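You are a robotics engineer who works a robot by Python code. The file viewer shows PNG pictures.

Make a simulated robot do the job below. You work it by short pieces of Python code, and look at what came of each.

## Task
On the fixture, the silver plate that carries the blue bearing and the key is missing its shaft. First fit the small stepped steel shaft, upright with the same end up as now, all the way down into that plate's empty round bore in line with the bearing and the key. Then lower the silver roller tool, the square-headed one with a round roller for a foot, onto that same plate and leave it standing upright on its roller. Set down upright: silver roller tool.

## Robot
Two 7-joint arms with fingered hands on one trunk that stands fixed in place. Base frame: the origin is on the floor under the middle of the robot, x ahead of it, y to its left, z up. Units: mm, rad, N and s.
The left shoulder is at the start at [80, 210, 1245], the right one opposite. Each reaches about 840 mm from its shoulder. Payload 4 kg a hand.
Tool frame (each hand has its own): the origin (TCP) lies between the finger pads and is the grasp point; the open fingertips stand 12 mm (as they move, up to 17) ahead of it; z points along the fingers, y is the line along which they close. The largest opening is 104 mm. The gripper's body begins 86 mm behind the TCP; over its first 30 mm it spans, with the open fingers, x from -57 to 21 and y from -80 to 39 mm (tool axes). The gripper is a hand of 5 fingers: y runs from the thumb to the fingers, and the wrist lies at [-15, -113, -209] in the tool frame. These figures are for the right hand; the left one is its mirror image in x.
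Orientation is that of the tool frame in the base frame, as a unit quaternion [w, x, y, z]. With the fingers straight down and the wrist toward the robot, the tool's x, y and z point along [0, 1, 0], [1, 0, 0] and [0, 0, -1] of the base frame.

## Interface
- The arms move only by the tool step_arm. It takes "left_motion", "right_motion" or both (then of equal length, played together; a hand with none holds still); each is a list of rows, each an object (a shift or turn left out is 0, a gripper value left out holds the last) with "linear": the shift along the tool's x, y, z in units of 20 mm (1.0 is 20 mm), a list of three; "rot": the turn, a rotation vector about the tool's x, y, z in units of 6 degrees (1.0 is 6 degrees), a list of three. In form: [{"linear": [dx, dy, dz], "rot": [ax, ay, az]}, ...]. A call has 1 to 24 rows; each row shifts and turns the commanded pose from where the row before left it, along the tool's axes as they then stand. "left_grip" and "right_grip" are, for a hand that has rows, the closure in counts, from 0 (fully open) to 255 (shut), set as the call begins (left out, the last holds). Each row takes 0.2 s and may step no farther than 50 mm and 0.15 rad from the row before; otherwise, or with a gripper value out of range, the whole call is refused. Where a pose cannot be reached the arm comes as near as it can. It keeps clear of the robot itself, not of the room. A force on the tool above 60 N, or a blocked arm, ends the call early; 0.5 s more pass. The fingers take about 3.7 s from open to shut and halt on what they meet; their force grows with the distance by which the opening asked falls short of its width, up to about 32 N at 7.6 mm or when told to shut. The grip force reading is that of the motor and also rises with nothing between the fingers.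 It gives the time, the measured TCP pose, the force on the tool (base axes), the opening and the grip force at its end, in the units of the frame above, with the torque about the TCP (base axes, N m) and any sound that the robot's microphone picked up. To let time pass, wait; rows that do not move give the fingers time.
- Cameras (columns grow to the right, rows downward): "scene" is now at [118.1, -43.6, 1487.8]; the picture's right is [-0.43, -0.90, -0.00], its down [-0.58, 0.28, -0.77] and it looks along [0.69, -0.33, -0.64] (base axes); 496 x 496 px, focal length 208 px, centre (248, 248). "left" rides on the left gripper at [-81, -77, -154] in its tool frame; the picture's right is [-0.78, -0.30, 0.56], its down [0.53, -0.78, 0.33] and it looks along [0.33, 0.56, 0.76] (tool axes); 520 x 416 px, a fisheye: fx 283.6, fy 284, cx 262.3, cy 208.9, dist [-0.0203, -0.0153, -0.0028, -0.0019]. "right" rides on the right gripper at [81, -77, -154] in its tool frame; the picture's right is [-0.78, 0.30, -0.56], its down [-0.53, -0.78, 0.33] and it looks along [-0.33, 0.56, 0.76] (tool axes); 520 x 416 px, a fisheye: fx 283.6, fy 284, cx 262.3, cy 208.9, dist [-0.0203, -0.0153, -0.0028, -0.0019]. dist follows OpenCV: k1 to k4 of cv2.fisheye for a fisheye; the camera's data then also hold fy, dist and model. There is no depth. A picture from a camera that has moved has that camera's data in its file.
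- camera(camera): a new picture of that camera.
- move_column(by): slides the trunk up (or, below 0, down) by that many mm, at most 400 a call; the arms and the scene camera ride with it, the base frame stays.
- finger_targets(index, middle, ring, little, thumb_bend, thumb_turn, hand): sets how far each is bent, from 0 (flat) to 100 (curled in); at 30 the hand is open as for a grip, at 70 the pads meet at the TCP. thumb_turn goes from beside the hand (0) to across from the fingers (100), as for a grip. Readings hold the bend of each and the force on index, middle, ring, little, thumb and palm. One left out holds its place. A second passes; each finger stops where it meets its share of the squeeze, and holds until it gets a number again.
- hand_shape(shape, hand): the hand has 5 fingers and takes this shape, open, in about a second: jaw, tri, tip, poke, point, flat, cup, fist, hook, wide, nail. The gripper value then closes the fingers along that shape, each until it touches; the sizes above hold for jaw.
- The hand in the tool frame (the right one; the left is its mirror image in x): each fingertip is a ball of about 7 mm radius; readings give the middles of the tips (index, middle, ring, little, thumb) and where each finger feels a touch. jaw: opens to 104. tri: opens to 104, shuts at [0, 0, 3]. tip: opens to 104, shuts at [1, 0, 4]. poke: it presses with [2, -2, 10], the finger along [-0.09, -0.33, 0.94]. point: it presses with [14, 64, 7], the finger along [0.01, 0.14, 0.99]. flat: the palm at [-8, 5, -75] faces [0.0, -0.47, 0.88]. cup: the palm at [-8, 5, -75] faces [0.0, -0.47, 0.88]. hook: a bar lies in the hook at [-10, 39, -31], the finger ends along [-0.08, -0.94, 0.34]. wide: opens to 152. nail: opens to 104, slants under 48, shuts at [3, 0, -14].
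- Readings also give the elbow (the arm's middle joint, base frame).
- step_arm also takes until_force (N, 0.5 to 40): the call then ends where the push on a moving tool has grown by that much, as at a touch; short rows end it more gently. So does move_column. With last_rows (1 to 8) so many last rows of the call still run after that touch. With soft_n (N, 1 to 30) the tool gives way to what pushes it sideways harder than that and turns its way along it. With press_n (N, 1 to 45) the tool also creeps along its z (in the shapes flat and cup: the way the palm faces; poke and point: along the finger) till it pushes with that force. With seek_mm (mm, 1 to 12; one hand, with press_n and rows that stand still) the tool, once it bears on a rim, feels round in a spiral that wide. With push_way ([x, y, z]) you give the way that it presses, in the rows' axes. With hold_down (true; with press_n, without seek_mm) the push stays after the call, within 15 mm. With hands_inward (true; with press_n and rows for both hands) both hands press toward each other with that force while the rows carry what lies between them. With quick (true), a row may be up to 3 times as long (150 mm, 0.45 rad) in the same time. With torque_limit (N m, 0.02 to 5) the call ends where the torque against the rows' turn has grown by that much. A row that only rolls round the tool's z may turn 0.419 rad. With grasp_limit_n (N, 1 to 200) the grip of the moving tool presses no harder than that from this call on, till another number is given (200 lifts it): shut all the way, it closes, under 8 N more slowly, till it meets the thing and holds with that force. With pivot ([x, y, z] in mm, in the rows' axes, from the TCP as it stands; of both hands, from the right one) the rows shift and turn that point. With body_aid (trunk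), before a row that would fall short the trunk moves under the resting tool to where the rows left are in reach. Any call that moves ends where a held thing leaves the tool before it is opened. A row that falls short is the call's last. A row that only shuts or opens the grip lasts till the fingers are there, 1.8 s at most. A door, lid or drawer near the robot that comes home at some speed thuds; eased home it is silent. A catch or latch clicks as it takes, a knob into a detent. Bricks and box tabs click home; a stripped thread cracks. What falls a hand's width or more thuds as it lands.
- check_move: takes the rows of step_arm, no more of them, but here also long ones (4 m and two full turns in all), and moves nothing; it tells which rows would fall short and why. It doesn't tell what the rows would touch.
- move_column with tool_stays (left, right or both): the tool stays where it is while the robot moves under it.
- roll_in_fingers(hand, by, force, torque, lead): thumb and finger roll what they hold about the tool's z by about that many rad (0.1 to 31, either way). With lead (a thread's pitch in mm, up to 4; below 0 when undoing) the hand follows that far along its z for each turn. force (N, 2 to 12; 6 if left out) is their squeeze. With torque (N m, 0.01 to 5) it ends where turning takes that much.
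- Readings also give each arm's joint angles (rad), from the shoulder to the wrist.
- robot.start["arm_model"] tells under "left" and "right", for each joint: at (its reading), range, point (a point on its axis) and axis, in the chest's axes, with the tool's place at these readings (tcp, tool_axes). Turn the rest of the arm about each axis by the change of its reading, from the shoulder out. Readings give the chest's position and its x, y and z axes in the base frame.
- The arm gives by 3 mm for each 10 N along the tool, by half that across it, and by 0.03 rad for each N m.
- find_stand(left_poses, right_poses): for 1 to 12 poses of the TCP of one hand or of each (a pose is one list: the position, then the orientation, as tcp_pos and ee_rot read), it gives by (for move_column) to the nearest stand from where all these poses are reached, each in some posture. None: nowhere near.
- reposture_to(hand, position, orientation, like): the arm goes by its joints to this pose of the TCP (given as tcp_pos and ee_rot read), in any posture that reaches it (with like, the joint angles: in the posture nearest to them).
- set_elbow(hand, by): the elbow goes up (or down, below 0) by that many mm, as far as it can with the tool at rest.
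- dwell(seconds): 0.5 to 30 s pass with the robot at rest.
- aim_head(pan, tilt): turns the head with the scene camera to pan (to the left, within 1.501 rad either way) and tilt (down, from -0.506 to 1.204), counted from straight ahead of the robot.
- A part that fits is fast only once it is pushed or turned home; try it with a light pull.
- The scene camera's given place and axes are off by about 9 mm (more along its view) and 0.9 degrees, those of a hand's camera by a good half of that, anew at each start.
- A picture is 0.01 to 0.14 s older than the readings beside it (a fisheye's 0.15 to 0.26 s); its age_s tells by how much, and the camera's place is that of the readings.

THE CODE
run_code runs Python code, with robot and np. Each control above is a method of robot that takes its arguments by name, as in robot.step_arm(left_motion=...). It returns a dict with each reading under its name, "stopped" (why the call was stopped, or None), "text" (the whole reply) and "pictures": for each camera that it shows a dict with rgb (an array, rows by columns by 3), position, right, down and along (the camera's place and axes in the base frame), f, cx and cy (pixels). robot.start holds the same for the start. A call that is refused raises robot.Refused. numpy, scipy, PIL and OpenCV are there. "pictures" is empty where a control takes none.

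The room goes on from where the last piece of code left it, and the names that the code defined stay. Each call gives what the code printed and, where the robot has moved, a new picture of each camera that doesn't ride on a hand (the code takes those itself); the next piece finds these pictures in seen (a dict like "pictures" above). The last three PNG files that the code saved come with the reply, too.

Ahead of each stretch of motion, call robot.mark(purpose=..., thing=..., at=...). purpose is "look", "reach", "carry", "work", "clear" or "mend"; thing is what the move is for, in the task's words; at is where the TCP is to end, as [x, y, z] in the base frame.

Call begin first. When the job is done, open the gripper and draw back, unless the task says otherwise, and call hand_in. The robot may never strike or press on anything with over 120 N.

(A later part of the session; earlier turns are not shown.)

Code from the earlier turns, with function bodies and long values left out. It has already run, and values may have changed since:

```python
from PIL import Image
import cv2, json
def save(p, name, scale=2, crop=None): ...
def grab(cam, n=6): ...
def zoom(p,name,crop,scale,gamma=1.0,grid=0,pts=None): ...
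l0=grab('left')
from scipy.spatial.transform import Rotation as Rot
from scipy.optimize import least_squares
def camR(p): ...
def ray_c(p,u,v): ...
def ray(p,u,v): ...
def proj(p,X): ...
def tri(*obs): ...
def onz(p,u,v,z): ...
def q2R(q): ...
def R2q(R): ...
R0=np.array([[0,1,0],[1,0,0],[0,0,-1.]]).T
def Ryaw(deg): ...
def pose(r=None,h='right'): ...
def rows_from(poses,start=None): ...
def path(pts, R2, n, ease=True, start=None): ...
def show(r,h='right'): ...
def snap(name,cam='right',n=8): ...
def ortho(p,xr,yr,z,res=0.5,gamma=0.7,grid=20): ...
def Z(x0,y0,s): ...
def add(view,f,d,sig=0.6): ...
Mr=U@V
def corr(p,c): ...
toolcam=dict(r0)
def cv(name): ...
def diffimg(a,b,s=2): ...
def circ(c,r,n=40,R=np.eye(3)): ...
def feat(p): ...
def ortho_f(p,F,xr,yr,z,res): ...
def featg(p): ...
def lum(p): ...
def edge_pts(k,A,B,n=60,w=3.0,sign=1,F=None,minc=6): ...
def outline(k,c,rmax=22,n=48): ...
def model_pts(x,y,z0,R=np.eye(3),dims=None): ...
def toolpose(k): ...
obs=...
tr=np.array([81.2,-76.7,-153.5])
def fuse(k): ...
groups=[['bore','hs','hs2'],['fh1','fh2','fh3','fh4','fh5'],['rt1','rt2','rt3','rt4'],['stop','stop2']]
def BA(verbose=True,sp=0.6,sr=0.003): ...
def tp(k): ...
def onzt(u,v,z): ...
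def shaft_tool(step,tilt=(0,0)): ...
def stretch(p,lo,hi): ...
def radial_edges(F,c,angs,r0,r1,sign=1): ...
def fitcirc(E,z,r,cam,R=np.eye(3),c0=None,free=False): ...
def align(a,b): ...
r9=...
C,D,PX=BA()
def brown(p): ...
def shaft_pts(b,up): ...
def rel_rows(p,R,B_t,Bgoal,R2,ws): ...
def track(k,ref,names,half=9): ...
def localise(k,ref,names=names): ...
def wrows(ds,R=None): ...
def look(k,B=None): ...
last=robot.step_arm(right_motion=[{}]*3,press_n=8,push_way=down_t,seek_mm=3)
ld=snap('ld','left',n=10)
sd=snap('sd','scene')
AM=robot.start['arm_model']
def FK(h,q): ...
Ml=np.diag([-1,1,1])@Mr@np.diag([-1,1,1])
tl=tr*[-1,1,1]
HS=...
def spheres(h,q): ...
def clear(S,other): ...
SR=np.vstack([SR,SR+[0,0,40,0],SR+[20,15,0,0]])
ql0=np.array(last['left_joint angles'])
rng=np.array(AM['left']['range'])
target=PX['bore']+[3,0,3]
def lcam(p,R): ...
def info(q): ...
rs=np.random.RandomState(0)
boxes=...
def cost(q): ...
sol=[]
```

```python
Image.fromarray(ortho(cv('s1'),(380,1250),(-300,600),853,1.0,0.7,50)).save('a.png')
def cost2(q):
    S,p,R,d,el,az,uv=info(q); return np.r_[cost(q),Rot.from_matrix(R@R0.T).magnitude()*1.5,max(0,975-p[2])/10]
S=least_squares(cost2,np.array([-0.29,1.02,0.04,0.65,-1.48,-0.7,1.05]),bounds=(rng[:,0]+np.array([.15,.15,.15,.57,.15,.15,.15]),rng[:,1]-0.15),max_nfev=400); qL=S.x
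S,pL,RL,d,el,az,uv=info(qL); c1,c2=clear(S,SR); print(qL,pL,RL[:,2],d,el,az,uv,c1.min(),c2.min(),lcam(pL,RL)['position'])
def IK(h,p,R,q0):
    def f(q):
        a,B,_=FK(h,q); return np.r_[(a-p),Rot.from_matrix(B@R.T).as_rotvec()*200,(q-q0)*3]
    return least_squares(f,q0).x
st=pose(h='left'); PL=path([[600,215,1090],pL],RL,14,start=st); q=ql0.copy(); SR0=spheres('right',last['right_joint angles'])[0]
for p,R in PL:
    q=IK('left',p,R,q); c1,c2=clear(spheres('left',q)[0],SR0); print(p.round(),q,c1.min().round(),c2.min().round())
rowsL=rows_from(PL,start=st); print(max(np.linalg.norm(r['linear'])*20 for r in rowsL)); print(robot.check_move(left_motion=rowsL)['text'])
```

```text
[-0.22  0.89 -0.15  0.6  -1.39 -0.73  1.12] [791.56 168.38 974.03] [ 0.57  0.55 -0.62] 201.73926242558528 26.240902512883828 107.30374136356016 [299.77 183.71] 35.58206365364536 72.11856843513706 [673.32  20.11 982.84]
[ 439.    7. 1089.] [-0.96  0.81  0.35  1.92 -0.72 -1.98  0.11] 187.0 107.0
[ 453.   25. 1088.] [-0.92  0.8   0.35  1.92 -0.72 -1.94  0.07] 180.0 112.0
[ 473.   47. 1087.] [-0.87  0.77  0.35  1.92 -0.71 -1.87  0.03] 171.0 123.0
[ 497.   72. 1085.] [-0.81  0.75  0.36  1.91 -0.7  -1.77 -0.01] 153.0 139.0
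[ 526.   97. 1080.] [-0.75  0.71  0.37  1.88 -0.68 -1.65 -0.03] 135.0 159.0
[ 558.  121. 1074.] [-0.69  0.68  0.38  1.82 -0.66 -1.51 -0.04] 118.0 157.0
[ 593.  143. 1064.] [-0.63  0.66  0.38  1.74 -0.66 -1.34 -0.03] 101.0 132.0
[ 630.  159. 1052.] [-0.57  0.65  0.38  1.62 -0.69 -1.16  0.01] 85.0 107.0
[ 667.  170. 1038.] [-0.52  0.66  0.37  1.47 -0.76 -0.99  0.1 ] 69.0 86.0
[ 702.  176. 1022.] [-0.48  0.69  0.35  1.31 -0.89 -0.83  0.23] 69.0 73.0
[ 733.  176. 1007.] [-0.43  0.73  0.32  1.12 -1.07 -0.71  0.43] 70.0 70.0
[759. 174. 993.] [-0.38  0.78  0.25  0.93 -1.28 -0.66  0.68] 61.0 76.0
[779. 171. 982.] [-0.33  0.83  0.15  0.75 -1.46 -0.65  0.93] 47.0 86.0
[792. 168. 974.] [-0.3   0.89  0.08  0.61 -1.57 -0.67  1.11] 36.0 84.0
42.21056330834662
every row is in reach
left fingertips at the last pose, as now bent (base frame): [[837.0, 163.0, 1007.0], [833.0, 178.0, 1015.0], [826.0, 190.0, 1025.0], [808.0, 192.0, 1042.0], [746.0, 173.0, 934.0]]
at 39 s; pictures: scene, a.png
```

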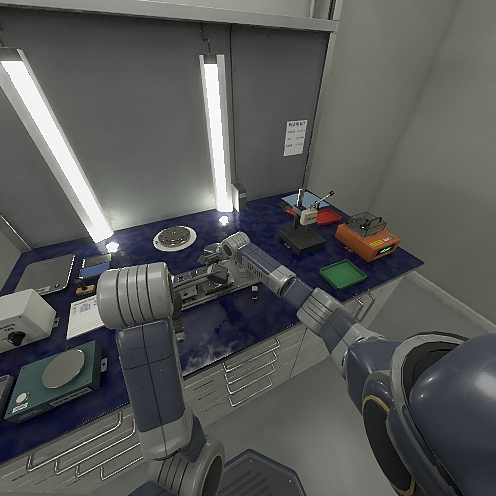

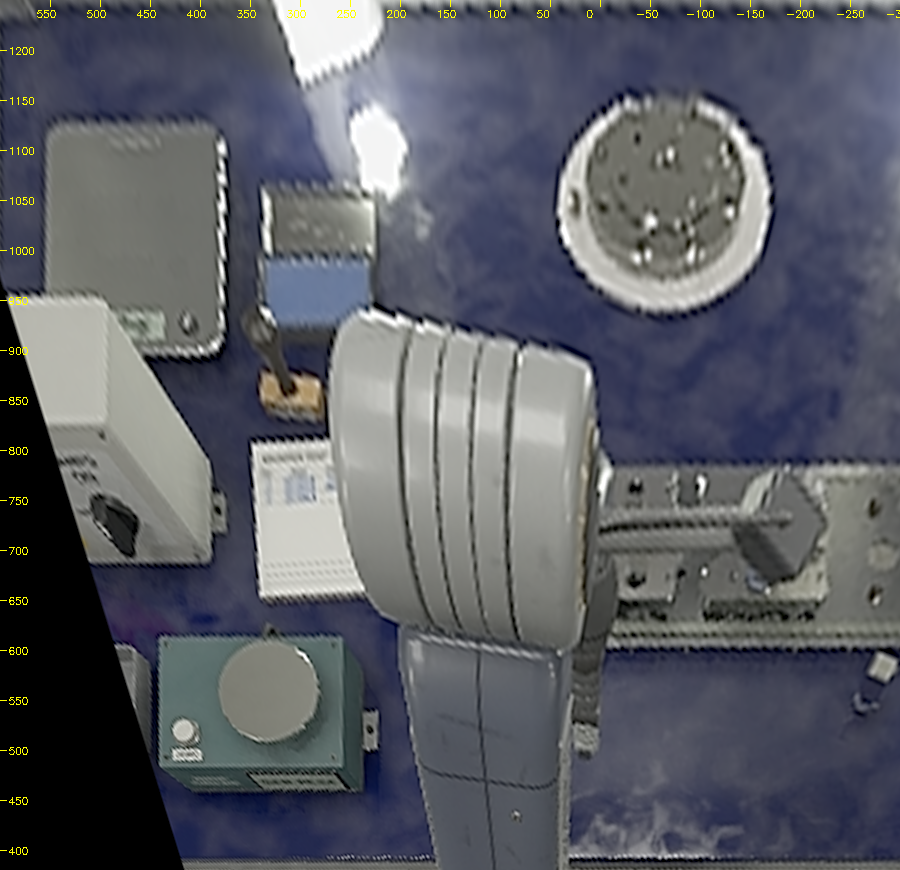

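```python
robot.mark(purpose='look',thing='small stepped steel shaft at the empty round bore',at=pL.round(1).tolist())
last=robot.step_arm(left_motion=rowsL); show(last); show(last,'left')
le=snap('le','left',n=16); re=look('re')
zoom(le,'b.png',(0,0,520,416),2,0.7,20)
u,v=proj(cv('le'),PX['bore'])[0].astype(int); print(u,v)
zoom(le,'c.png',(u-55,v-55,u+45,v+45),11,0.6,10)
```

```text
stopped None t 43.0
  right_tcp_pos [714.2, -159.2, 904.5]
  right_ee_rot [0.016, 0.629, 0.774, 0.075]
  right_ft_force [-0.9, 1.0, 5.3]
  right_wrist_torque [0.04, -0.04, 0.04]
  right_grip_width 0.1
  right_grasp_force 15.7
  right_shape tri
  right_bend [70.0, 72.0, 100.0, 100.0, 72.0, 100.0]
  right_finger forces [2.5, 4.7, 0.1, 0.1, 0.0, 0.1]
  right_fingertips [[9.2, 3.7, 3.8], [-11.3, 2.5, 1.4], [-25.1, -5.4, -65.2], [-36.9, -4.5, -70.2], [-0.3, 1.8, 0.8]]
  right_touch [[5.4, 12.7, -6.8], [-4.6, 15.7, -4.5], None, None, None]
  right_joint angles [0.38, 0.965, -0.904, 0.915, 0.693, -0.84, 0.113]
  right_elbow [297.8, -312.9, 1063.2]
  chest position [3.6, -1.1, 1244.2]
stopped None t 43.0
  left_tcp_pos [793.7, 166.9, 974.5]
  left_ee_rot [0.042, 0.577, 0.69, 0.435]
  left_ft_force [-0.5, 0.2, 0.7]
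  left_wrist_torque [0.01, 0.03, -0.01]
  left_grip_width 103.8
  left_grasp_force 0.0
  left_shape jaw
  left_bend [30.0, 30.0, 30.0, 30.0, 30.0, 97.0]
  left_finger forces [0.0, 0.0, 0.0, 0.1, 0.1, 0.0]
  left_fingertips [[-6.0, 58.2, 3.3], [11.1, 58.3, 3.6], [28.3, 60.6, 0.3], [43.3, 56.8, -19.7], [-0.4, -58.4, 2.2]]
  left_joint angles [-0.34, 0.892, 0.211, 0.613, -1.67, -0.644, 1.105]
  left_elbow [288.7, 133.5, 1041.3]
  left joints allow a turn about the tool's z of [0.175, -0.349]
  chest position [3.6, -1.1, 1244.2]
localise {'hs': [0.63, 1.5, -0.25], 'hs2': [0.65, 1.25, -0.25], 'hr1': [0.63, 1.0, -1.0], 'lh1': [0.84, 0.5, 0.25], 'lh2': [0.74, 1.0, 1.5], 'fh1': [0.84, 1.25, -2.75], 'fh3': [0.83, 1.5, -1.25]} [-0.85  0.88  0.81] [-0.05 -0.01  0.1 ] 1.3672834623960526
tool [ 713.71 -159.04  902.45] base [ 722.52 -157.28  889.25] [-1.63 -4.64 -1.39] [-0.73 -0.61]
246 219
at 43 s; pictures: scene, a.png, b.png, c.png
```

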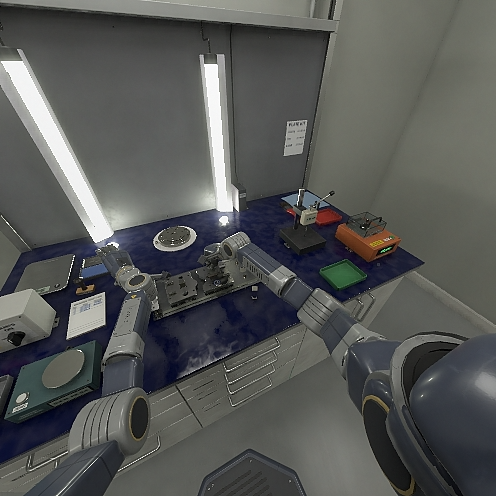

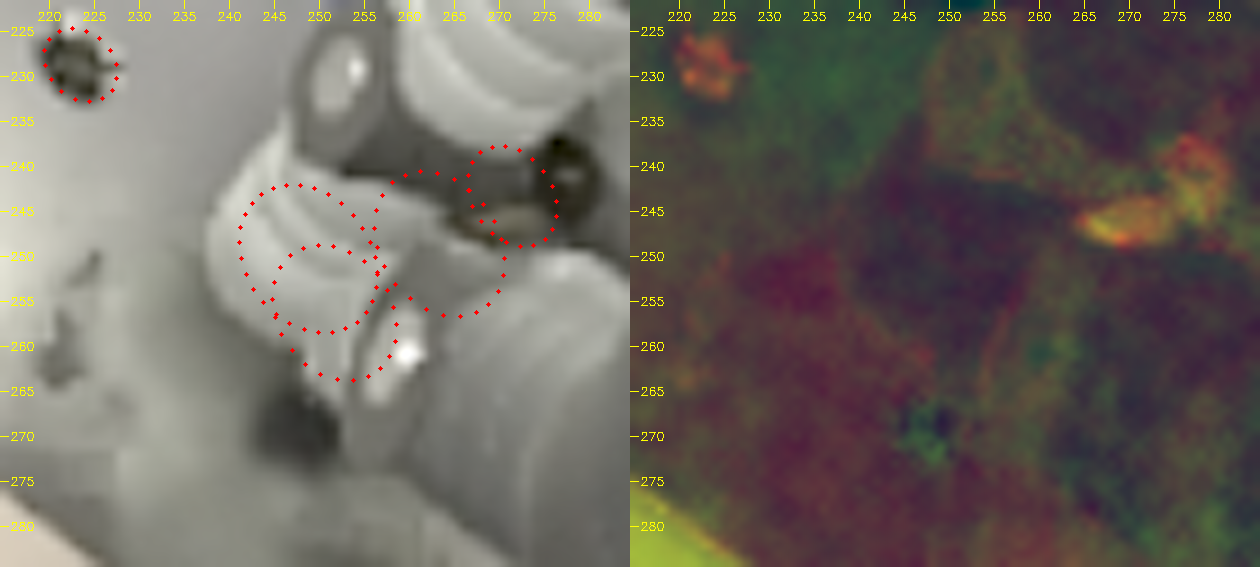

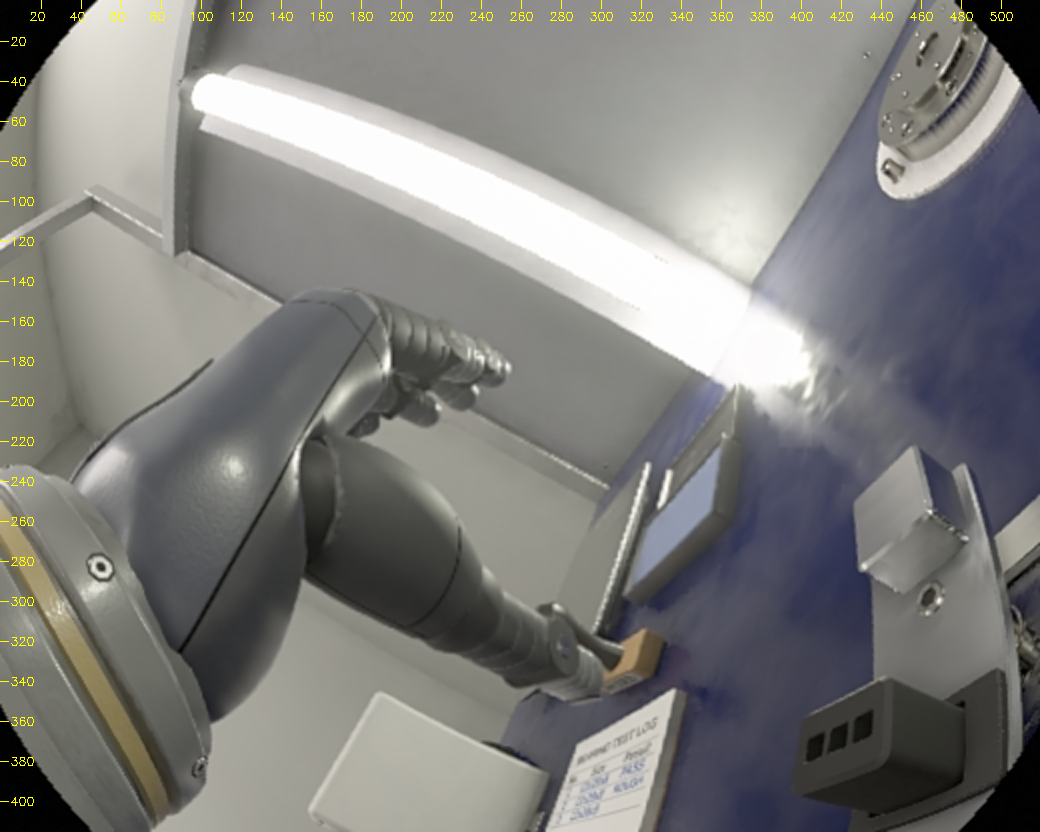

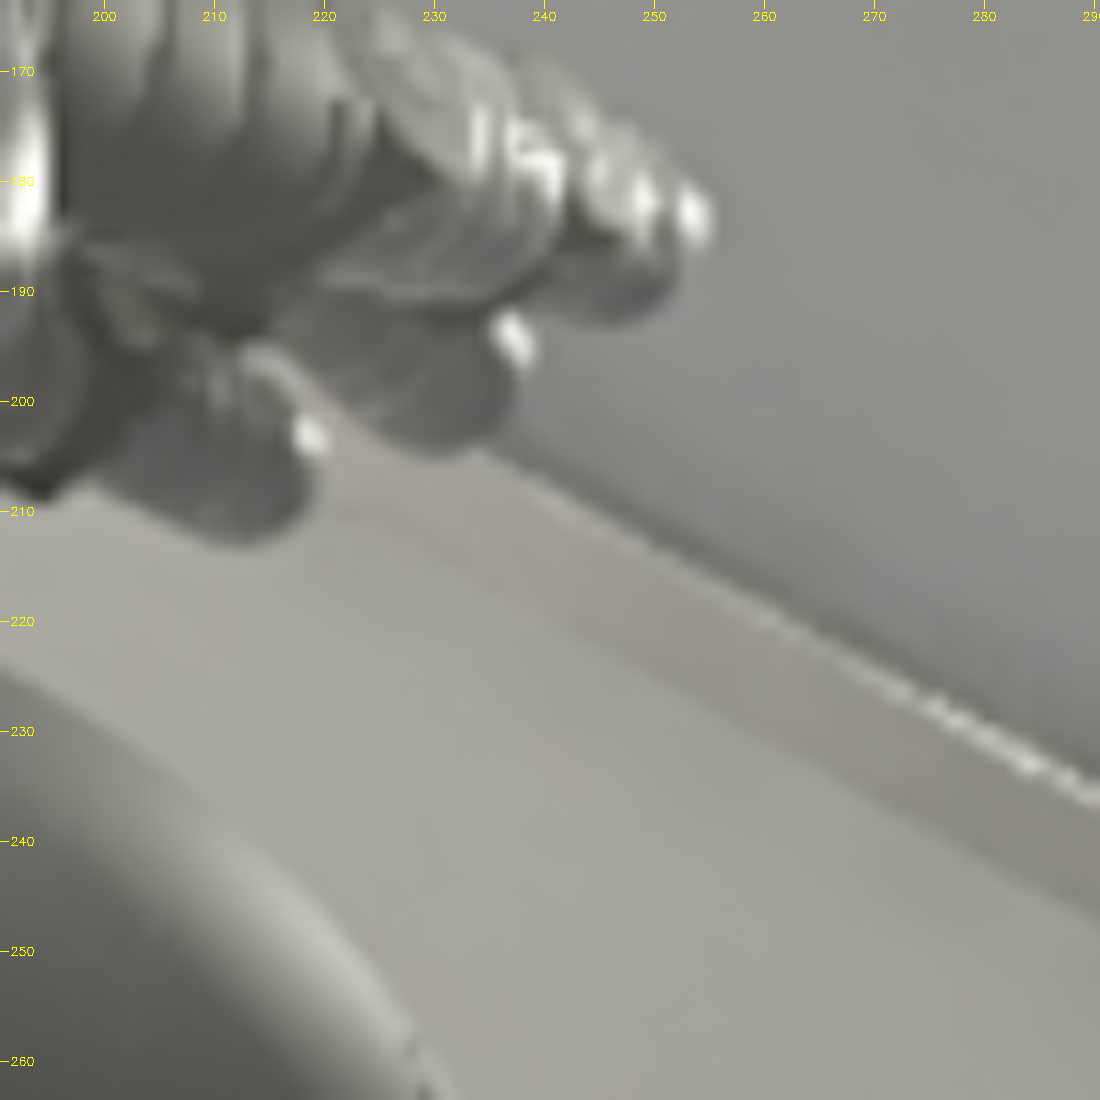

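```python
def proj(p,X):
    X=np.atleast_2d(np.array(X,float)); c=(X-p['position'])@camR(p)
    if p.get('model')=='fisheye':
        r=np.hypot(c[:,0],c[:,1]); t0=np.arctan2(r,c[:,2]); k=p['dist']; t=np.minimum(t0,1.15)
        td=t*(1+k[0]*t**2+k[1]*t**4+k[2]*t**6+k[3]*t**8)+(t0-t)*0.7
        return np.stack([p['cx']+p['f']*td*c[:,0]/r,p['cy']+p['fy']*td*c[:,1]/r],1)
    return np.stack([p['cx']+p['f']*c[:,0]/c[:,2],p['cy']+p['f']*c[:,1]/c[:,2]],1)
ql0=np.array(last['left_joint angles'])
def cost(q):
    S,p,R,d,el,az,uv=info(q); c1,c2=clear(S,SR); h=lambda x:np.maximum(x,0)
    vis=min(h(300-uv[0]),h(uv[1]-110))
    return np.r_[d/60,h(el-26)/5,h(az-92)/7,h(30-c1)/3,h(35-c2)/3,vis/10,h(uv[0]-475)/10,h(40-uv[1])/10,h(uv[1]-300)/10,h(np.hypot(uv[0]-262,uv[1]-209)-250)/10,(q-ql0)*0.25]
sol=[]
for i in range(40):
    q0=np.clip(np.array([-0.2,1.0,0.5,0.7,0,-0.7,-1])+rs.randn(7)*np.array([.3,.3,.8,.2,1.2,.6,1.2]),rng[:,0]+0.5,rng[:,1]-0.2)
    S=least_squares(cost,q0,bounds=(rng[:,0]+np.array([.15,.15,.15,.47,.15,.15,.15]),rng[:,1]-0.15),max_nfev=120); sol.append((S.cost,S.x))
sol.sort(key=lambda s:s[0]); Rl=pose(h='left')[1]
for c,q in sol[:30]:
    S,p,R,d,el,az,uv=info(q); c1,c2=clear(S,SR); print(round(c,2),q,'tcp',p.round(),'z',R[:,2],'rot',round(np.degrees(Rot.from_matrix(R@Rl.T).magnitude())),'d,el,az',round(d),round(el),round(az),uv.round(),c1.min().round(),c2.min().round())
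```

```text
10.4 [-0.12  1.02 -0.75  0.5  -2.45 -0.18  0.61] tcp [ 817.  -21. 1066.] z [ 0.87 -0.    0.49] rot 124 d,el,az 265 21 99 [78. 38.] 30.0 35.0
10.4 [-0.12  1.02 -0.75  0.5  -2.45 -0.18  0.61] tcp [ 817.  -21. 1066.] z [ 0.87 -0.    0.49] rot 124 d,el,az 265 21 99 [78. 38.] 30.0 35.0
10.4 [-0.12  1.02 -0.76  0.5  -2.43 -0.18  0.6 ] tcp [ 818.  -21. 1066.] z [ 0.87 -0.    0.49] rot 124 d,el,az 265 21 99 [78. 38.] 30.0 35.0
10.56 [-0.42  0.98  0.45  0.5  -1.45  0.26 -1.39] tcp [ 819.  -20. 1064.] z [0.88 0.01 0.47] rot 123 d,el,az 264 21 100 [80. 38.] 30.0 35.0
10.56 [-0.42  0.98  0.45  0.5  -1.45  0.26 -1.39] tcp [ 819.  -20. 1064.] z [0.88 0.01 0.47] rot 123 d,el,az 264 21 100 [80. 38.] 30.0 35.0
10.56 [-0.42  0.98  0.45  0.5  -1.45  0.26 -1.39] tcp [ 819.  -20. 1064.] z [0.88 0.01 0.47] rot 123 d,el,az 264 21 100 [80. 38.] 30.0 35.0
10.56 [-0.42  0.98  0.45  0.5  -1.45  0.26 -1.39] tcp [ 819.  -20. 1064.] z [0.88 0.01 0.47] rot 123 d,el,az 264 21 100 [80. 38.] 30.0 35.0
10.56 [-0.42  0.98  0.45  0.5  -1.45  0.26 -1.39] tcp [ 819.  -20. 1064.] z [0.88 0.01 0.47] rot 123 d,el,az 264 21 100 [80. 38.] 30.0 35.0
10.56 [-0.42  0.98  0.45  0.5  -1.45  0.26 -1.39] tcp [ 819.  -20. 1064.] z [0.88 0.01 0.47] rot 123 d,el,az 264 21 100 [80. 38.] 30.0 35.0
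10.56 [-0.42  0.98  0.45  0.5  -1.45  0.26 -1.39] tcp [ 819.  -20. 1064.] z [0.88 0.01 0.47] rot 123 d,el,az 264 21 100 [80. 38.] 30.0 35.0
10.59 [-0.56  1.28  1.88  0.5   0.62 -0.6   1.4 ] tcp [ 817.  -21. 1067.] z [ 0.87 -0.01  0.49] rot 124 d,el,az 265 21 99 [79. 38.] 30.0 35.0
10.98 [-0.23  0.98 -0.34  0.51  0.4   0.07 -2.55] tcp [ 822.  -17. 1057.] z [0.9  0.05 0.43] rot 122 d,el,az 261 21 101 [78. 39.] 30.0 35.0
11.6 [-0.18  1.02  0.11  0.5  -1.48  0.89  0.03] tcp [ 776.  -51. 1084.] z [ 0.93 -0.36 -0.01] rot 95 d,el,az 244 23 110 [444.  37.] 30.0 35.0
11.8 [-0.04  1.   -0.36  0.54 -1.35  0.76 -0.42] tcp [ 780.  -34. 1049.] z [ 0.91 -0.37  0.18] rot 120 d,el,az 283 17 99 [259.  37.] 30.0 35.0
12.83 [-0.21  1.06  0.13  0.5   1.4  -0.74 -2.85] tcp [ 794.  -53. 1064.] z [ 0.95 -0.25 -0.19] rot 92 d,el,az 242 26 111 [417.  37.] 43.0 35.0
12.83 [-0.21  1.06  0.13  0.5   1.4  -0.74 -2.85] tcp [ 794.  -53. 1064.] z [ 0.95 -0.25 -0.19] rot 92 d,el,az 242 26 111 [417.  37.] 43.0 35.0
13.16 [-0.29  1.08  0.39  0.51  1.07 -0.74 -2.76] tcp [ 800.  -50. 1050.] z [ 0.95 -0.19 -0.25] rot 90 d,el,az 241 26 113 [400.  37.] 43.0 35.0
17.48 [-0.16  1.06  0.4   0.54  0.32 -0.74 -1.07] tcp [785.  98. 938.] z [ 0.39 -0.03 -0.92] rot 55 d,el,az 294 29 114 [454.  39.] 30.0 112.0
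20.92 [-0.33  0.92  0.66  0.85  0.14 -0.78 -0.98] tcp [757. 106. 939.] z [ 0.41 -0.03 -0.91] rot 49 d,el,az 299 28 120 [463.  50.] 30.0 107.0
21.0 [-0.36  1.1   1.31  0.5   0.75 -0.78 -1.64] tcp [787.   7. 993.] z [ 0.55 -0.61 -0.58] rot 71 d,el,az 279 34 120 [477. 301.] 29.0 77.0
21.0 [-0.36  1.1   1.31  0.5   0.75 -0.78 -1.64] tcp [787.   7. 993.] z [ 0.55 -0.61 -0.58] rot 71 d,el,az 279 34 120 [477. 301.] 29.0 77.0
21.07 [-0.21  1.02  0.84  0.5   0.6  -0.91 -0.42] tcp [748.  23. 962.] z [ 0.11 -0.86 -0.49] rot 98 d,el,az 343 36 107 [380. 303.] 29.0 127.0
21.15 [-0.26  1.07  1.12  0.52  0.39 -0.94 -0.49] tcp [747.  23. 962.] z [ 0.12 -0.86 -0.49] rot 98 d,el,az 343 36 107 [380. 303.] 29.0 127.0
23.09 [-0.44  1.01  1.11  0.64  0.9  -0.66 -1.52] tcp [782.   9. 990.] z [ 0.58 -0.56 -0.59] rot 67 d,el,az 273 36 124 [481. 303.] 29.0 63.0
23.73 [-0.23  1.    0.71  0.84 -0.1  -1.21 -0.44] tcp [697. 149. 921.] z [-0.05 -0.23 -0.97] rot 66 d,el,az 355 34 112 [479.  76.] 28.0 151.0
25.66 [-0.37  0.61  0.18  1.07  0.55 -0.35 -2.14] tcp [738.  27. 977.] z [ 0.95  0.23 -0.2 ] rot 80 d,el,az 279 8 128 [257.  38.] 25.0 36.0
25.79 [ 0.16  0.68 -0.71  1.09 -1.54  0.92  0.12] tcp [607. -97. 967.] z [ 0.77 -0.63 -0.11] rot 129 d,el,az 296 7 128 [392. 265.] 28.0 34.0
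26.5 [-0.35  1.21  0.96  0.51  2.7   0.85 -2.85] tcp [765.  37. 949.] z [ 0.09 -0.57 -0.82] rot 79 d,el,az 304 50 97 [453. 306.] 29.0 109.0
27.08 [ 0.36  1.24 -2.02  1.24  0.51  0.29 -1.5 ] tcp [ 574. -106.  946.] z [ 0.72 -0.68  0.12] rot 146 d,el,az 298 5 129 [415. 240.] 28.0 34.0
34.56 [-0.66  0.63  0.69  0.83  1.34 -1.26  0.23] tcp [ 515. -173.  999.] z [-0.39 -0.85  0.35] rot 158 d,el,az 282 31 138 [119.  26.] 29.0 34.0
at 43 s; pictures: none, as the robot has not moved
```

```python
qL=[q for c,q in sol if abs(c-17.48)<0.05][0]
S,pL,RL,d,el,az,uv=info(qL); cL=lcam(pL,RL); v=(target-cL['position'])@camR(cL); print(cL['position'],v,np.degrees(np.arctan2(np.hypot(*v[:2]),v[2])),uv)
print(np.c_[S,clear(S,SR0)[0]].round())
print('model vs actual cam',lcam(*pose(h='left'))['along'],le['along'],lcam(*pose(h='left'))['right'],le['right'])
st=pose(h='left'); PL=path([[795,125,975],pL],RL,12,start=st); q=ql0.copy()
for p,R in PL:
    q=IK('left',p,R,q); c1,c2=clear(spheres('left',q)[0],SR0); print(p.round(),q,c1.min().round(),c2.min().round())
rowsL=rows_from(PL,start=st); print(max(np.linalg.norm(r['rot'])*0.1047 for r in rowsL)); print(robot.check_move(left_motion=rowsL)['text'])
print(proj(corr(cL,C[1]),[PX['bore'],PX['bore']+[0,0,30],PX['hs'],PX['hs2'],PX['bear']]))
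```

```text
[ 624.08   82.8  1037.05] [ 176.67 -156.57  175.78] 53.328275109916156 [453.53  39.18]
[[ 826.   59.  953.   10.   55.]
 [ 835.   72.  955.   10.   65.]
 [ 845.   85.  963.   10.   63.]
 [ 843.  100.  984.   10.   64.]
 [ 742.  133.  916.   11.   30.]
 [ 813.   60.  989.   15.   65.]
 [ 827.   80.  994.   15.   77.]
 [ 831.  103. 1011.   15.   78.]
 [ 790.   69. 1011.   18.   73.]
 [ 811.  108. 1024.   18.   85.]
 [ 761.  110. 1027.   45.   61.]
 [ 721.  135. 1040.   44.   80.]
 [ 721.  130.  986.   27.   46.]
 [ 731.  133.  946.   16.   31.]
 [ 682.  157. 1058.   44.  104.]
 [ 629.  184. 1096.   64.   75.]
 [ 614.   84. 1042.   32.   87.]
 [ 639.  108. 1049.   16.  111.]
 [ 569.  180. 1093.   56.   84.]
 [ 509.  176. 1090.   56.   95.]
 [ 449.  172. 1087.   56.  101.]
 [ 389.  167. 1083.   56.   98.]
 [ 329.  163. 1080.   56.  110.]
 [ 267.  175. 1121.   60.  173.]
 [ 205.  187. 1162.   60.  243.]]
model vs actual cam [0.74 0.67 0.04] [0.74 0.67 0.04] [ 0.34 -0.33 -0.88] [ 0.34 -0.33 -0.88]
[794. 163. 974.] [-0.34  0.89  0.24  0.63 -1.63 -0.6   1.04] 40.0 85.0
[794. 158. 974.] [-0.36  0.88  0.29  0.68 -1.53 -0.54  0.9 ] 41.0 86.0
[794. 151. 973.] [-0.37  0.87  0.34  0.73 -1.36 -0.46  0.68] 42.0 83.0
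[794. 144. 972.] [-0.36  0.87  0.35  0.78 -1.07 -0.42  0.39] 43.0 81.0
[793. 136. 969.] [-0.31  0.86  0.29  0.8  -0.73 -0.43  0.1 ] 44.0 81.0
[792. 127. 965.] [-0.26  0.87  0.21  0.81 -0.41 -0.47 -0.15] 44.0 85.0
[791. 120. 960.] [-0.2   0.88  0.15  0.8  -0.14 -0.51 -0.37] 40.0 91.0
[790. 113. 955.] [-0.16  0.91  0.11  0.76  0.08 -0.56 -0.55] 36.0 100.0
[788. 108. 949.] [-0.13  0.94  0.11  0.71  0.25 -0.61 -0.7 ] 34.0 108.0
[787. 103. 944.] [-0.11  0.98  0.11  0.65  0.36 -0.66 -0.83] 32.0 117.0
[786. 100. 940.] [-0.1   1.01  0.12  0.59  0.44 -0.69 -0.92] 30.0 124.0
[785.  98. 938.] [-0.09  1.04  0.13  0.54  0.48 -0.71 -0.98] 30.0 128.0
0.10526766862966444
every row is in reach
left fingertips at the last pose, as now bent (base frame): [[821.0, 61.0, 952.0], [831.0, 74.0, 955.0], [840.0, 87.0, 963.0], [839.0, 102.0, 982.0], [738.0, 135.0, 915.0]]
[[456.89  35.59]
 [440.81  10.51]
 [454.84  50.18]
 [528.34  45.81]
 [525.36  28.53]]
at 43 s; pictures: scene
```

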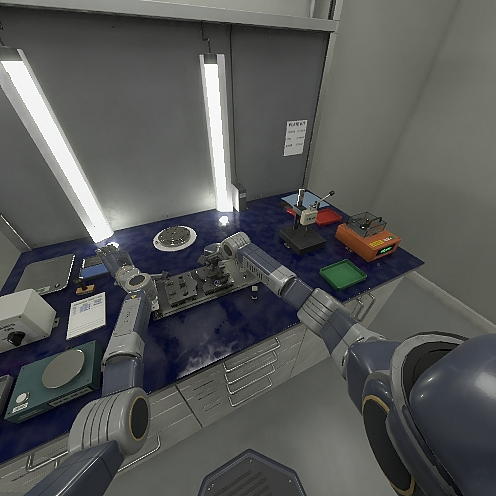

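```python
robot.mark(purpose='look',thing='small stepped steel shaft at the empty round bore',at=pL.round(1).tolist())
last=robot.step_arm(left_motion=rowsL); show(last); show(last,'left')
lf=snap('lf','left',n=24); rf=snap('rf',n=16); fuse('rf')
zoom(lf,'b.png',(0,0,520,416),2,0.7,20)
def vcam(q,tgt,f,W,H):
    a=np.array(tgt)-q['position']; a/=np.linalg.norm(a); r=np.cross(a,[0,0,1.]); r/=np.linalg.norm(r); d=np.cross(a,r)
    return dict(position=np.array(q['position']),right=r,down=d,along=a,f=f,cx=W/2,cy=H/2)
def upright(q,tgt,ppm=12,W=900,H=800,gamma=0.6,pts=None):
    V=vcam(q,tgt,ppm*np.linalg.norm(np.array(tgt)-q['position']),W,H)
    U,Vv=np.meshgrid(np.arange(W),np.arange(H)); d=np.stack([(U-V['cx'])/V['f'],(Vv-V['cy'])/V['f'],np.ones_like(U)],2).reshape(-1,3)@camR(V).T
    uv=proj(q,V['position']+100*d).astype(np.float32)
    a=cv2.remap(np.asarray(q['rgb']).astype(np.float32),uv[:,0].reshape(H,W),uv[:,1].reshape(H,W),cv2.INTER_CUBIC)
    a=(np.clip(a/255,0,1)**gamma*255).astype(np.uint8).copy()
    if pts is not None:
        for u,v in proj(V,pts): cv2.circle(a,(int(round(u)),int(round(v))),2,(255,0,0),-1)
    return a,V
a,V=upright(cv('lf'),PX['bore']+[0,0,8],pts=np.vstack([circ(PX['bore'],6.6,16),circ(PX['hs'],3.3,10)])); Image.fromarray(a).save('c.png')
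zoom(lf,'a.png',(390,0,520,160),7,0.7,10)
```

```text
stopped None t 46.0
  right_tcp_pos [714.2, -159.1, 904.5]
  right_ee_rot [0.016, 0.629, 0.774, 0.075]
  right_ft_force [-1.5, 1.8, 4.8]
  right_wrist_torque [0.04, -0.05, 0.01]
  right_grip_width 0.1
  right_grasp_force 16.5
  right_shape tri
  right_bend [70.0, 72.0, 100.0, 100.0, 72.0, 100.0]
  right_finger forces [2.5, 4.7, 0.0, 0.1, 0.0, 0.0]
  right_fingertips [[9.2, 3.7, 3.8], [-11.3, 2.5, 1.4], [-25.1, -5.4, -65.2], [-36.9, -4.5, -70.2], [-0.3, 1.8, 0.8]]
  right_touch [[5.7, 13.3, -6.5], [-4.5, 15.1, -4.9], None, None, None]
  right_joint angles [0.382, 0.965, -0.904, 0.915, 0.691, -0.841, 0.115]
  right_elbow [297.8, -312.9, 1063.2]
  chest position [3.8, -0.9, 1244.1]
stopped None t 46.0
  left_tcp_pos [779.5, 99.6, 937.0]
  left_ee_rot [0.109, 0.876, 0.439, 0.168]
  left_ft_force [0.0, 0.3, -0.4]
  left_wrist_torque [0.01, 0.01, 0.0]
  left_grip_width 103.8
  left_grasp_force 0.0
  left_shape jaw
  left_bend [30.0, 30.0, 30.0, 30.0, 30.0, 97.0]
  left_finger forces [0.0, 0.0, 0.1, 0.0, 0.1, 0.0]
  left_fingertips [[-6.0, 58.2, 3.3], [11.1, 58.3, 3.6], [28.3, 60.6, 0.3], [43.3, 56.8, -19.7], [-0.4, -58.4, 2.2]]
  left_joint angles [-0.105, 1.007, 0.208, 0.604, 0.45, -0.747, -1.002]
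  left_elbow [321.3, 178.2, 1068.9]
  left joints allow a turn about the tool's z of [0.349, -1.571]
  chest position [3.8, -0.9, 1244.1]
at 46 s; pictures: scene, b.png, c.png, a.png
```

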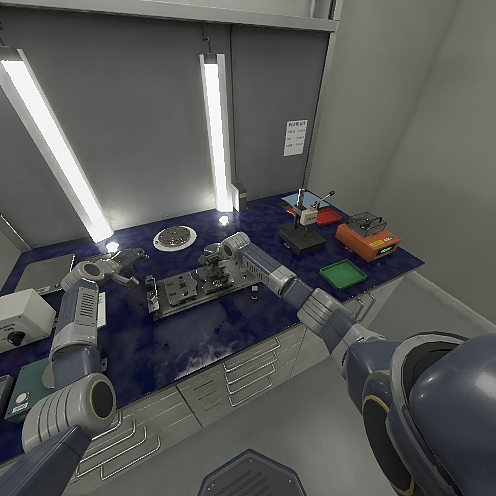

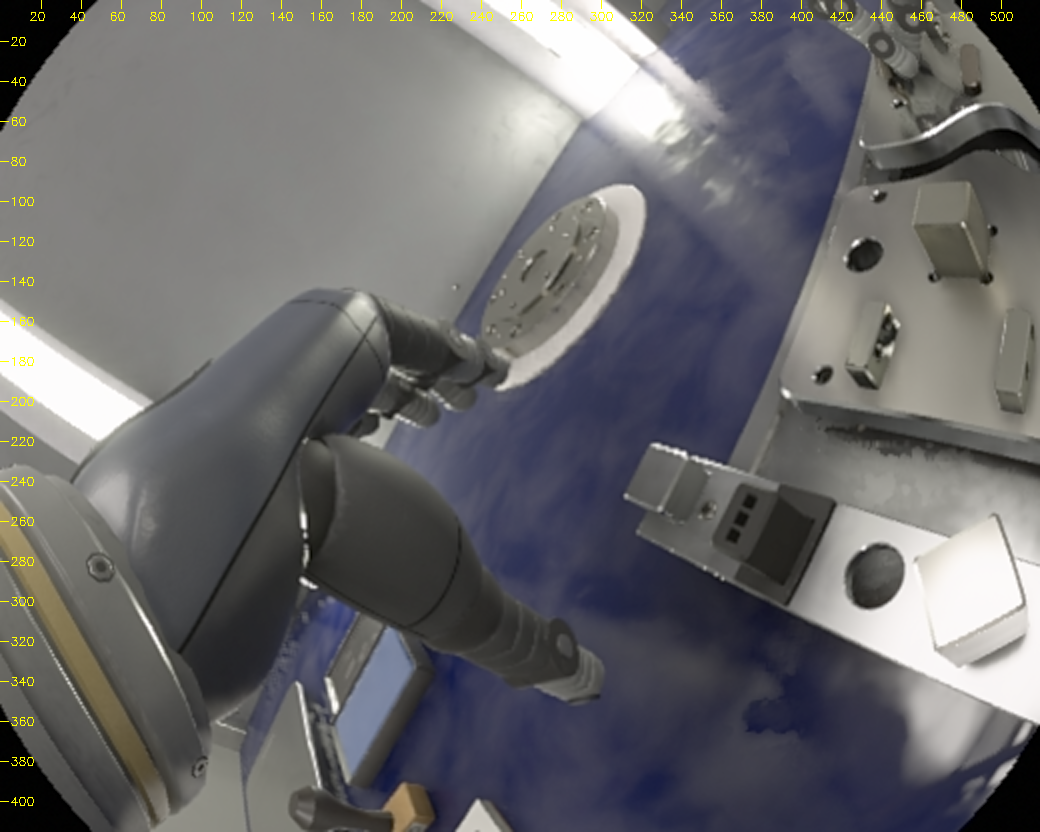

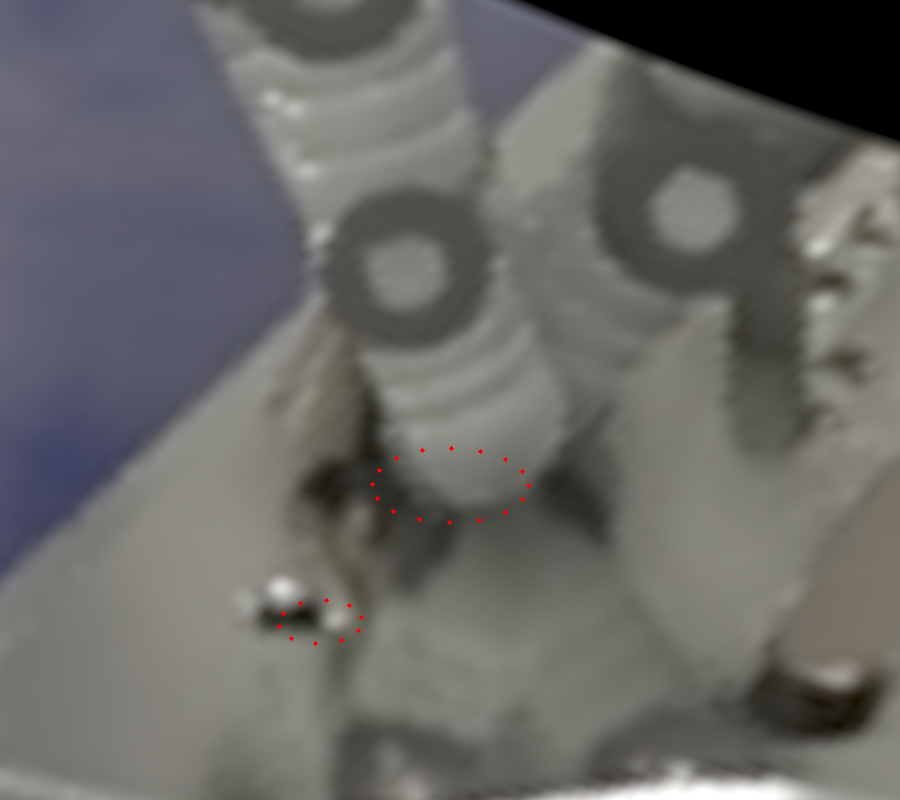

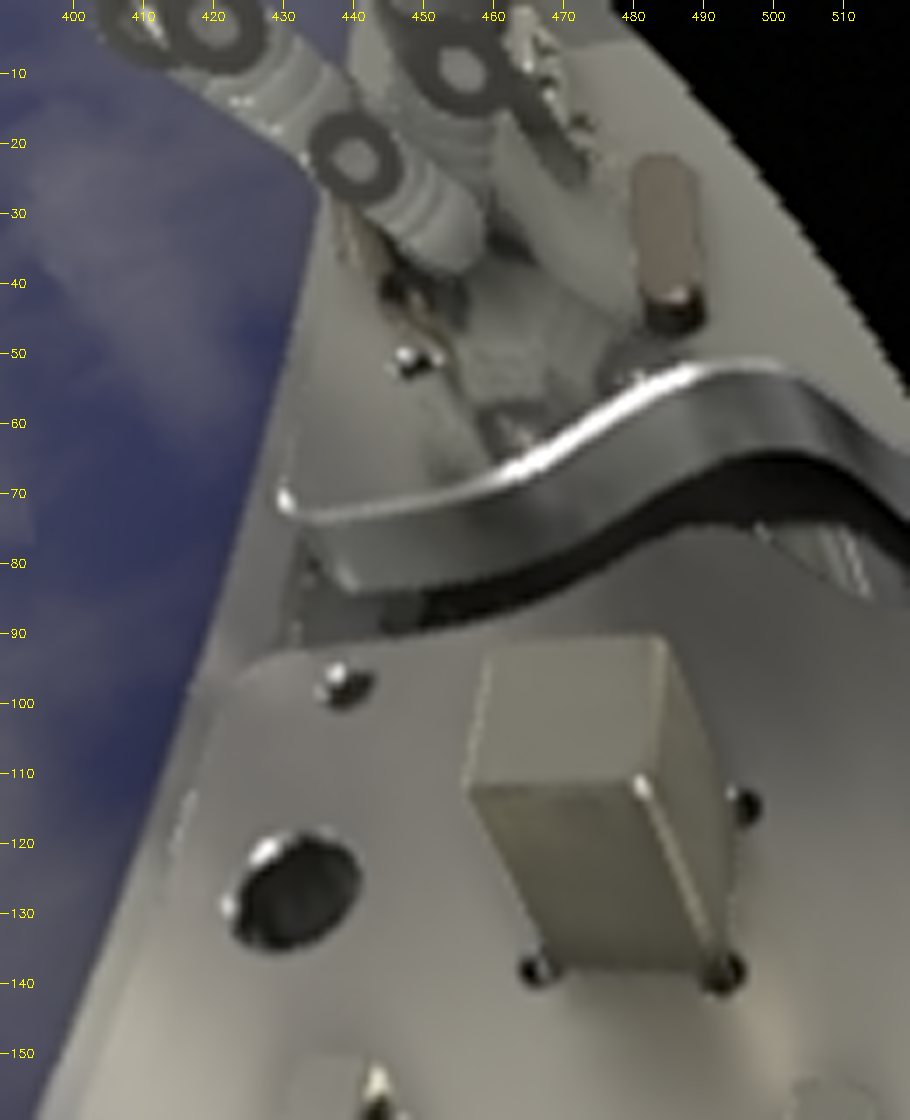

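```python
add('lf',Z(390,0,7),dict(hs=(413,361),lh2=(346,688),lb=(294,893),c1=(540,971),c2=(722,973),ct1=(490,642),ct2=(665,636),ct3=(641,787),ct4=(467,790)),0.5)
obs+=[('lf','lh3',411,186.8,0.6)]
add('r9',Z(0,50,6),dict(lh3=(498,525),lb=(718,752),c2=(398,953),ct1=(603,874),ct2=(497,978),ct3=(396,868),ct4=(505,772)),0.5)
groups[0]=['bore','hs','hs2','hr1','hr2','lh1','lh2','lh3','lb','c2']; groups.append(['ct1','ct2','ct3','ct4'])
Dold=dict(D); C,D,PX=BA(); tc=corr(toolcam,C[0]); zp=PX['bore'][2]
localise('rf','r9'); pf,Rf=tp('rf'); print(pf)
tipsw=np.array(last['right_fingertips'])[[0,1,4]]@Rf.T+pf; tw=np.array([[5.8,13.3,-6.8],[-4.8,15.3,-4.9]])@Rf.T+pf; print(tipsw-PX['bore'],tw-PX['bore'])
tg=PX['bore']+[5,0,6]
pts=np.vstack([circ(PX['bore'],6.6,16),circ(PX['hs'],3.3,10),tipsw,tw])
a,V=upright(stretch(cv('lf'),10,130),tg,14,600,700,0.8,pts); b_,_=upright(brown(cv('lf')),tg,14,600,700,1)
Image.fromarray(np.hstack([a,b_])).save('c.png')
```

```text
rms 0.5319277982780614
[ 2.24  0.31 -8.31] [0.32 0.27 0.01] +- [0.7  0.65 1.77] [0.13 0.16 0.15]
[4.4  3.59 2.85] [-0.36  0.07 -0.32] +- [1.78 1.42 1.94] [0.22 0.22 0.22]
[-2.73 -3.14  0.66] [ 0.12 -0.34 -0.18] +- [4.67 4.72 5.38] [0.35 0.35 0.41]
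l0 [-0.05  0.01  0.19] [-0.08 -0.06 -0.1 ]
lf [ 0.19  0.11 -0.12] [-0.    0.08  0.02]
r0 [ 0.32 -0.05  0.03] [-0.04  0.08 -0.04]
r1 [-0.32  0.27  0.54] [-0.16 -0.1  -0.06]
r2 [ 0.25  0.05 -0.21] [ 0.03  0.05 -0.  ]
r3 [-0.8  -0.73  0.34] [ 0.12 -0.24  0.05]
r4 [ 0.74 -0.15 -1.76] [ 0.16  0.11 -0.03]
r6 [-0.51  0.7   0.17] [-0.06  0.03  0.06]
r9 [ 0.54 -0.23  0.1 ] [0.06 0.17 0.02]
s1 [-0.03 -0.03  0.  ] [ 0.01 -0.03 -0.02]
bear [ 639.93 -153.26  892.57] [1.32 0.83 1.62]
bore [ 724.35 -152.77  890.95] [1.44 0.93 1.57]
c2 [673.03 -25.82 890.96] [1.4  1.07 1.56]
ct1 [692.05 -44.79 913.8 ] [1.39 1.03 1.56]
ct2 [673.71 -44.79 913.56] [1.37 1.01 1.56]
ct3 [674.15 -26.53 913.64] [1.38 1.06 1.56]
ct4 [691.94 -26.69 913.64] [1.41 1.07 1.56]
fh1 [ 680.64 -332.43  871.13] [1.49 0.9  1.55]
fh2 [ 730.62 -376.73  871.14] [1.66 1.02 1.57]
fh3 [ 723.17 -305.76  871.08] [1.55 0.95 1.56]
fh4 [ 639.64 -305.96  871.02] [1.5  0.85 1.57]
fh5 [ 623.61 -376.51  871.13] [1.5  0.9  1.57]
hr1 [ 642.14 -208.18  890.81] [1.31 0.87 1.55]
hr2 [ 724.42 -208.37  890.88] [1.45 0.98 1.56]
hs [ 724.92 -127.98  890.88] [1.42 0.93 1.56]
hs2 [ 642.61 -127.45  890.98] [1.32 0.85 1.56]
key [ 682.92 -148.46  891.01] [2.17 1.08 1.98]
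lb [724.76 -35.24 890.92] [1.5  1.09 1.56]
lh1 [642.56 -65.78 890.96] [1.37 0.93 1.57]
lh2 [725.03 -65.33 890.87] [1.47 1.01 1.56]
lh3 [725.2   14.77 890.91] [1.58 1.22 1.57]
rt1 [ 539.59 -248.55  909.79] [1.37 0.78 1.56]
rt2 [ 557.05 -257.29  909.8 ] [1.44 0.88 1.57]
rt3 [ 547.19 -275.25  909.81] [1.38 0.76 1.56]
rt4 [ 529.39 -266.22  909.76] [1.34 0.76 1.56]
step2 [ 448.19 -394.66  877.66] [3.66 2.09 6.4 ]
stop [ 416.53 -324.84  883.5 ] [2.28 1.17 4.24]
stop2 [ 450.46 -395.82  883.49] [2.62 1.54 4.25]
tips [array([0.46, 0.48]), array([ 0.54, -0.34]), array([-0.48,  0.77]), array([0.21, 0.67]), array([ 0.19, -0.46]), array([-1.39, -0.53]), array([0.39, 1.22])]
localise {'hs2': [0.66, 0.25, -0.5], 'hr1': [0.62, 0.5, -0.75], 'lh1': [0.85, 0.0, 0.25], 'lh2': [0.78, 0.75, -0.5], 'fh1': [0.85, 0.75, -2.25], 'fh3': [0.83, 1.0, -1.0]} [-0.4   0.33  0.35] [ 0.01 -0.07  0.09] 0.8980820189516955
[ 713.96 -158.63  903.24]
[[ -8.27   4.21   9.68]
 [ -5.42 -16.25  10.46]
 [ -8.48  -5.72  11.73]] [[ 0.49  1.79 21.23]
 [ 4.88 -7.97 18.89]]
at 46 s; pictures: c.png
```

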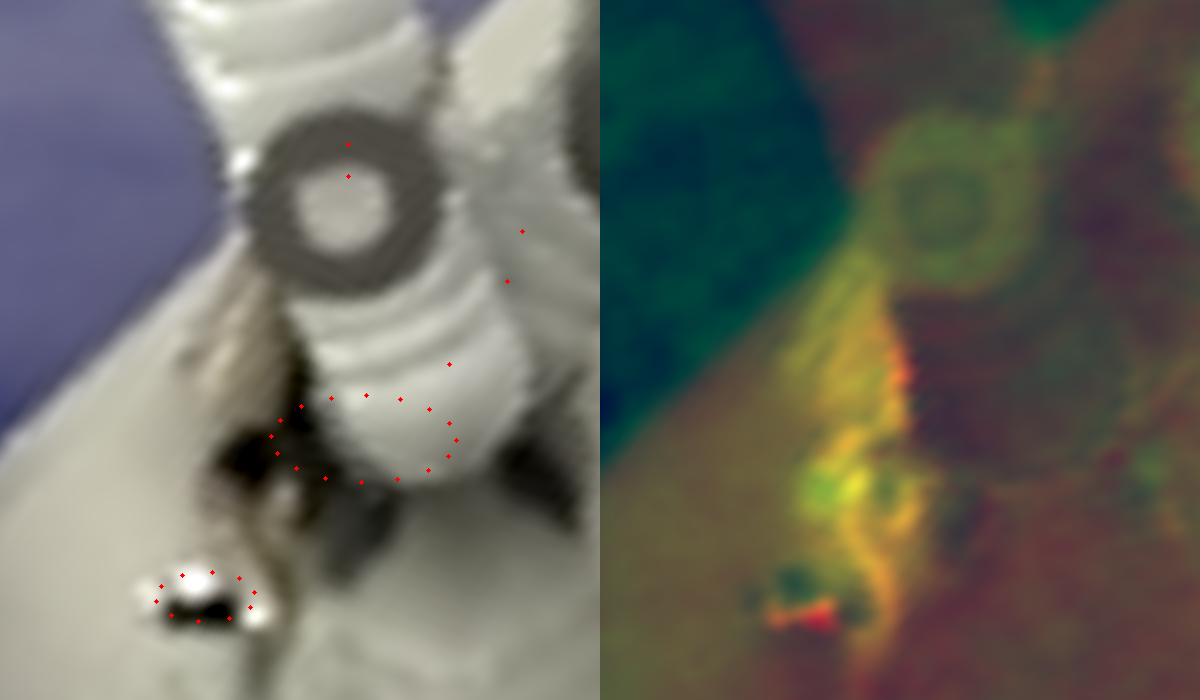

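```python
L1,L2,RB,RS=16.5,26.5,6.1,4.1
def Rax(u): return align(np.array([0,0,1.]),u) if np.hypot(u[0],u[1])>1e-6 else np.eye(3)
def shaft_pts(b,up,n=24):
    R=Rax(up); return np.vstack([circ(b,RB,n,R),circ(b+L1*up,RB,n,R),circ(b+L2*up,RS,n,R)])
from scipy.spatial import ConvexHull
def hulldist(P,U):
    H=ConvexHull(P); return (np.array(U,float)@H.equations[:,:2].T+H.equations[:,2]).max(1)
def sdf(b,u,X):
    d=X-b; h=d@u; r=np.linalg.norm(d-np.outer(h,u),axis=1)
    def cyl(R,h0,h1):
        a=r-R; c=np.maximum(h0-h,h-h1); return np.minimum(np.maximum(a,c),0)+np.hypot(np.maximum(a,0),np.maximum(c,0))
    return np.minimum(cyl(RB,0,L1),cyl(RS,0,L2))
qr=cv('rf')
def unit(x): u=np.array([x[0],x[1],1.]); return u/np.linalg.norm(u)
def f(x):
    b=x[:3]+PX['bore']; u=unit(x[3:]); P=shaft_pts(b,u,60)
    return np.r_[hulldist(proj(V,P[:120]),[(250,250),(215,300),(178,360),(192,402),(222,428),(280,448)])/8,
        hulldist(proj(V,P[120:]),[(445,80)])/20,
        hulldist(proj(qr,P[120:]),[(281,242),(277,236.5),(278,246.5)])/0.6,
        hulldist(proj(qr,P[60:120]),[(267,248),(270,248.7)])/1.5,
        sdf(b,u,tw)/1.0]
S=least_squares(f,[7,0,3,-0.5,0]); print(S.x,S.fun,np.sqrt(np.diag(np.linalg.inv(S.jac.T@S.jac))))
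bw=S.x[:3]+PX['bore']; uw=unit(S.x[3:]); print('tilt',np.degrees(np.arccos(uw[2])),uw,'step',bw+L1*uw-PX['bore'],'top',bw+L2*uw-PX['bore'])
P=shaft_pts(bw,uw,60)[:60]; print('lowest',P[P[:,2].argmin()]-PX['bore']); print('touch h',(tw-bw)@uw,'in tool',Rf.T@(bw-pf),Rf.T@uw)
M=shaft_pts(bw,uw); Mm=M[:24].copy(); Mm[:,2]=2*zp-Mm[:,2]
pts=np.vstack([M,Mm[::2]])
a,_=upright(stretch(cv('lf'),10,130),tg,14,600,700,0.8,pts); b_,_=upright(stretch(qr,5,130),tg,14,600,700,0.6,pts)
c,_=upright(stretch(cv('lf'),10,130),tg,14,600,700,0.5); d,_=upright(brown(qr),tg,14,600,700,1)
Image.fromarray(np.vstack([np.hstack([a,b_]),np.hstack([c,d])])).save('c.png')
```

```text
[ 6.49  3.74  2.03 -0.24 -0.43] [-2.16 -0.31  1.33 -0.03  0.98  0.69  0.4   1.97 -0.2  -0.49 -1.06  0.64  2.06  0.77] [0.92 1.93 0.67 0.05 0.12]
tilt 26.31071138908343 [-0.21 -0.39  0.9 ] step [ 2.97 -2.67 16.82] top [ 0.84 -6.56 25.78]
lowest [ 3.74 -0.98 -0.68]
touch h [19.25 20.01] in tool [ 5.12 16.88 13.08] [-0.27 -0.16 -0.95]
at 46 s; pictures: c.png
```

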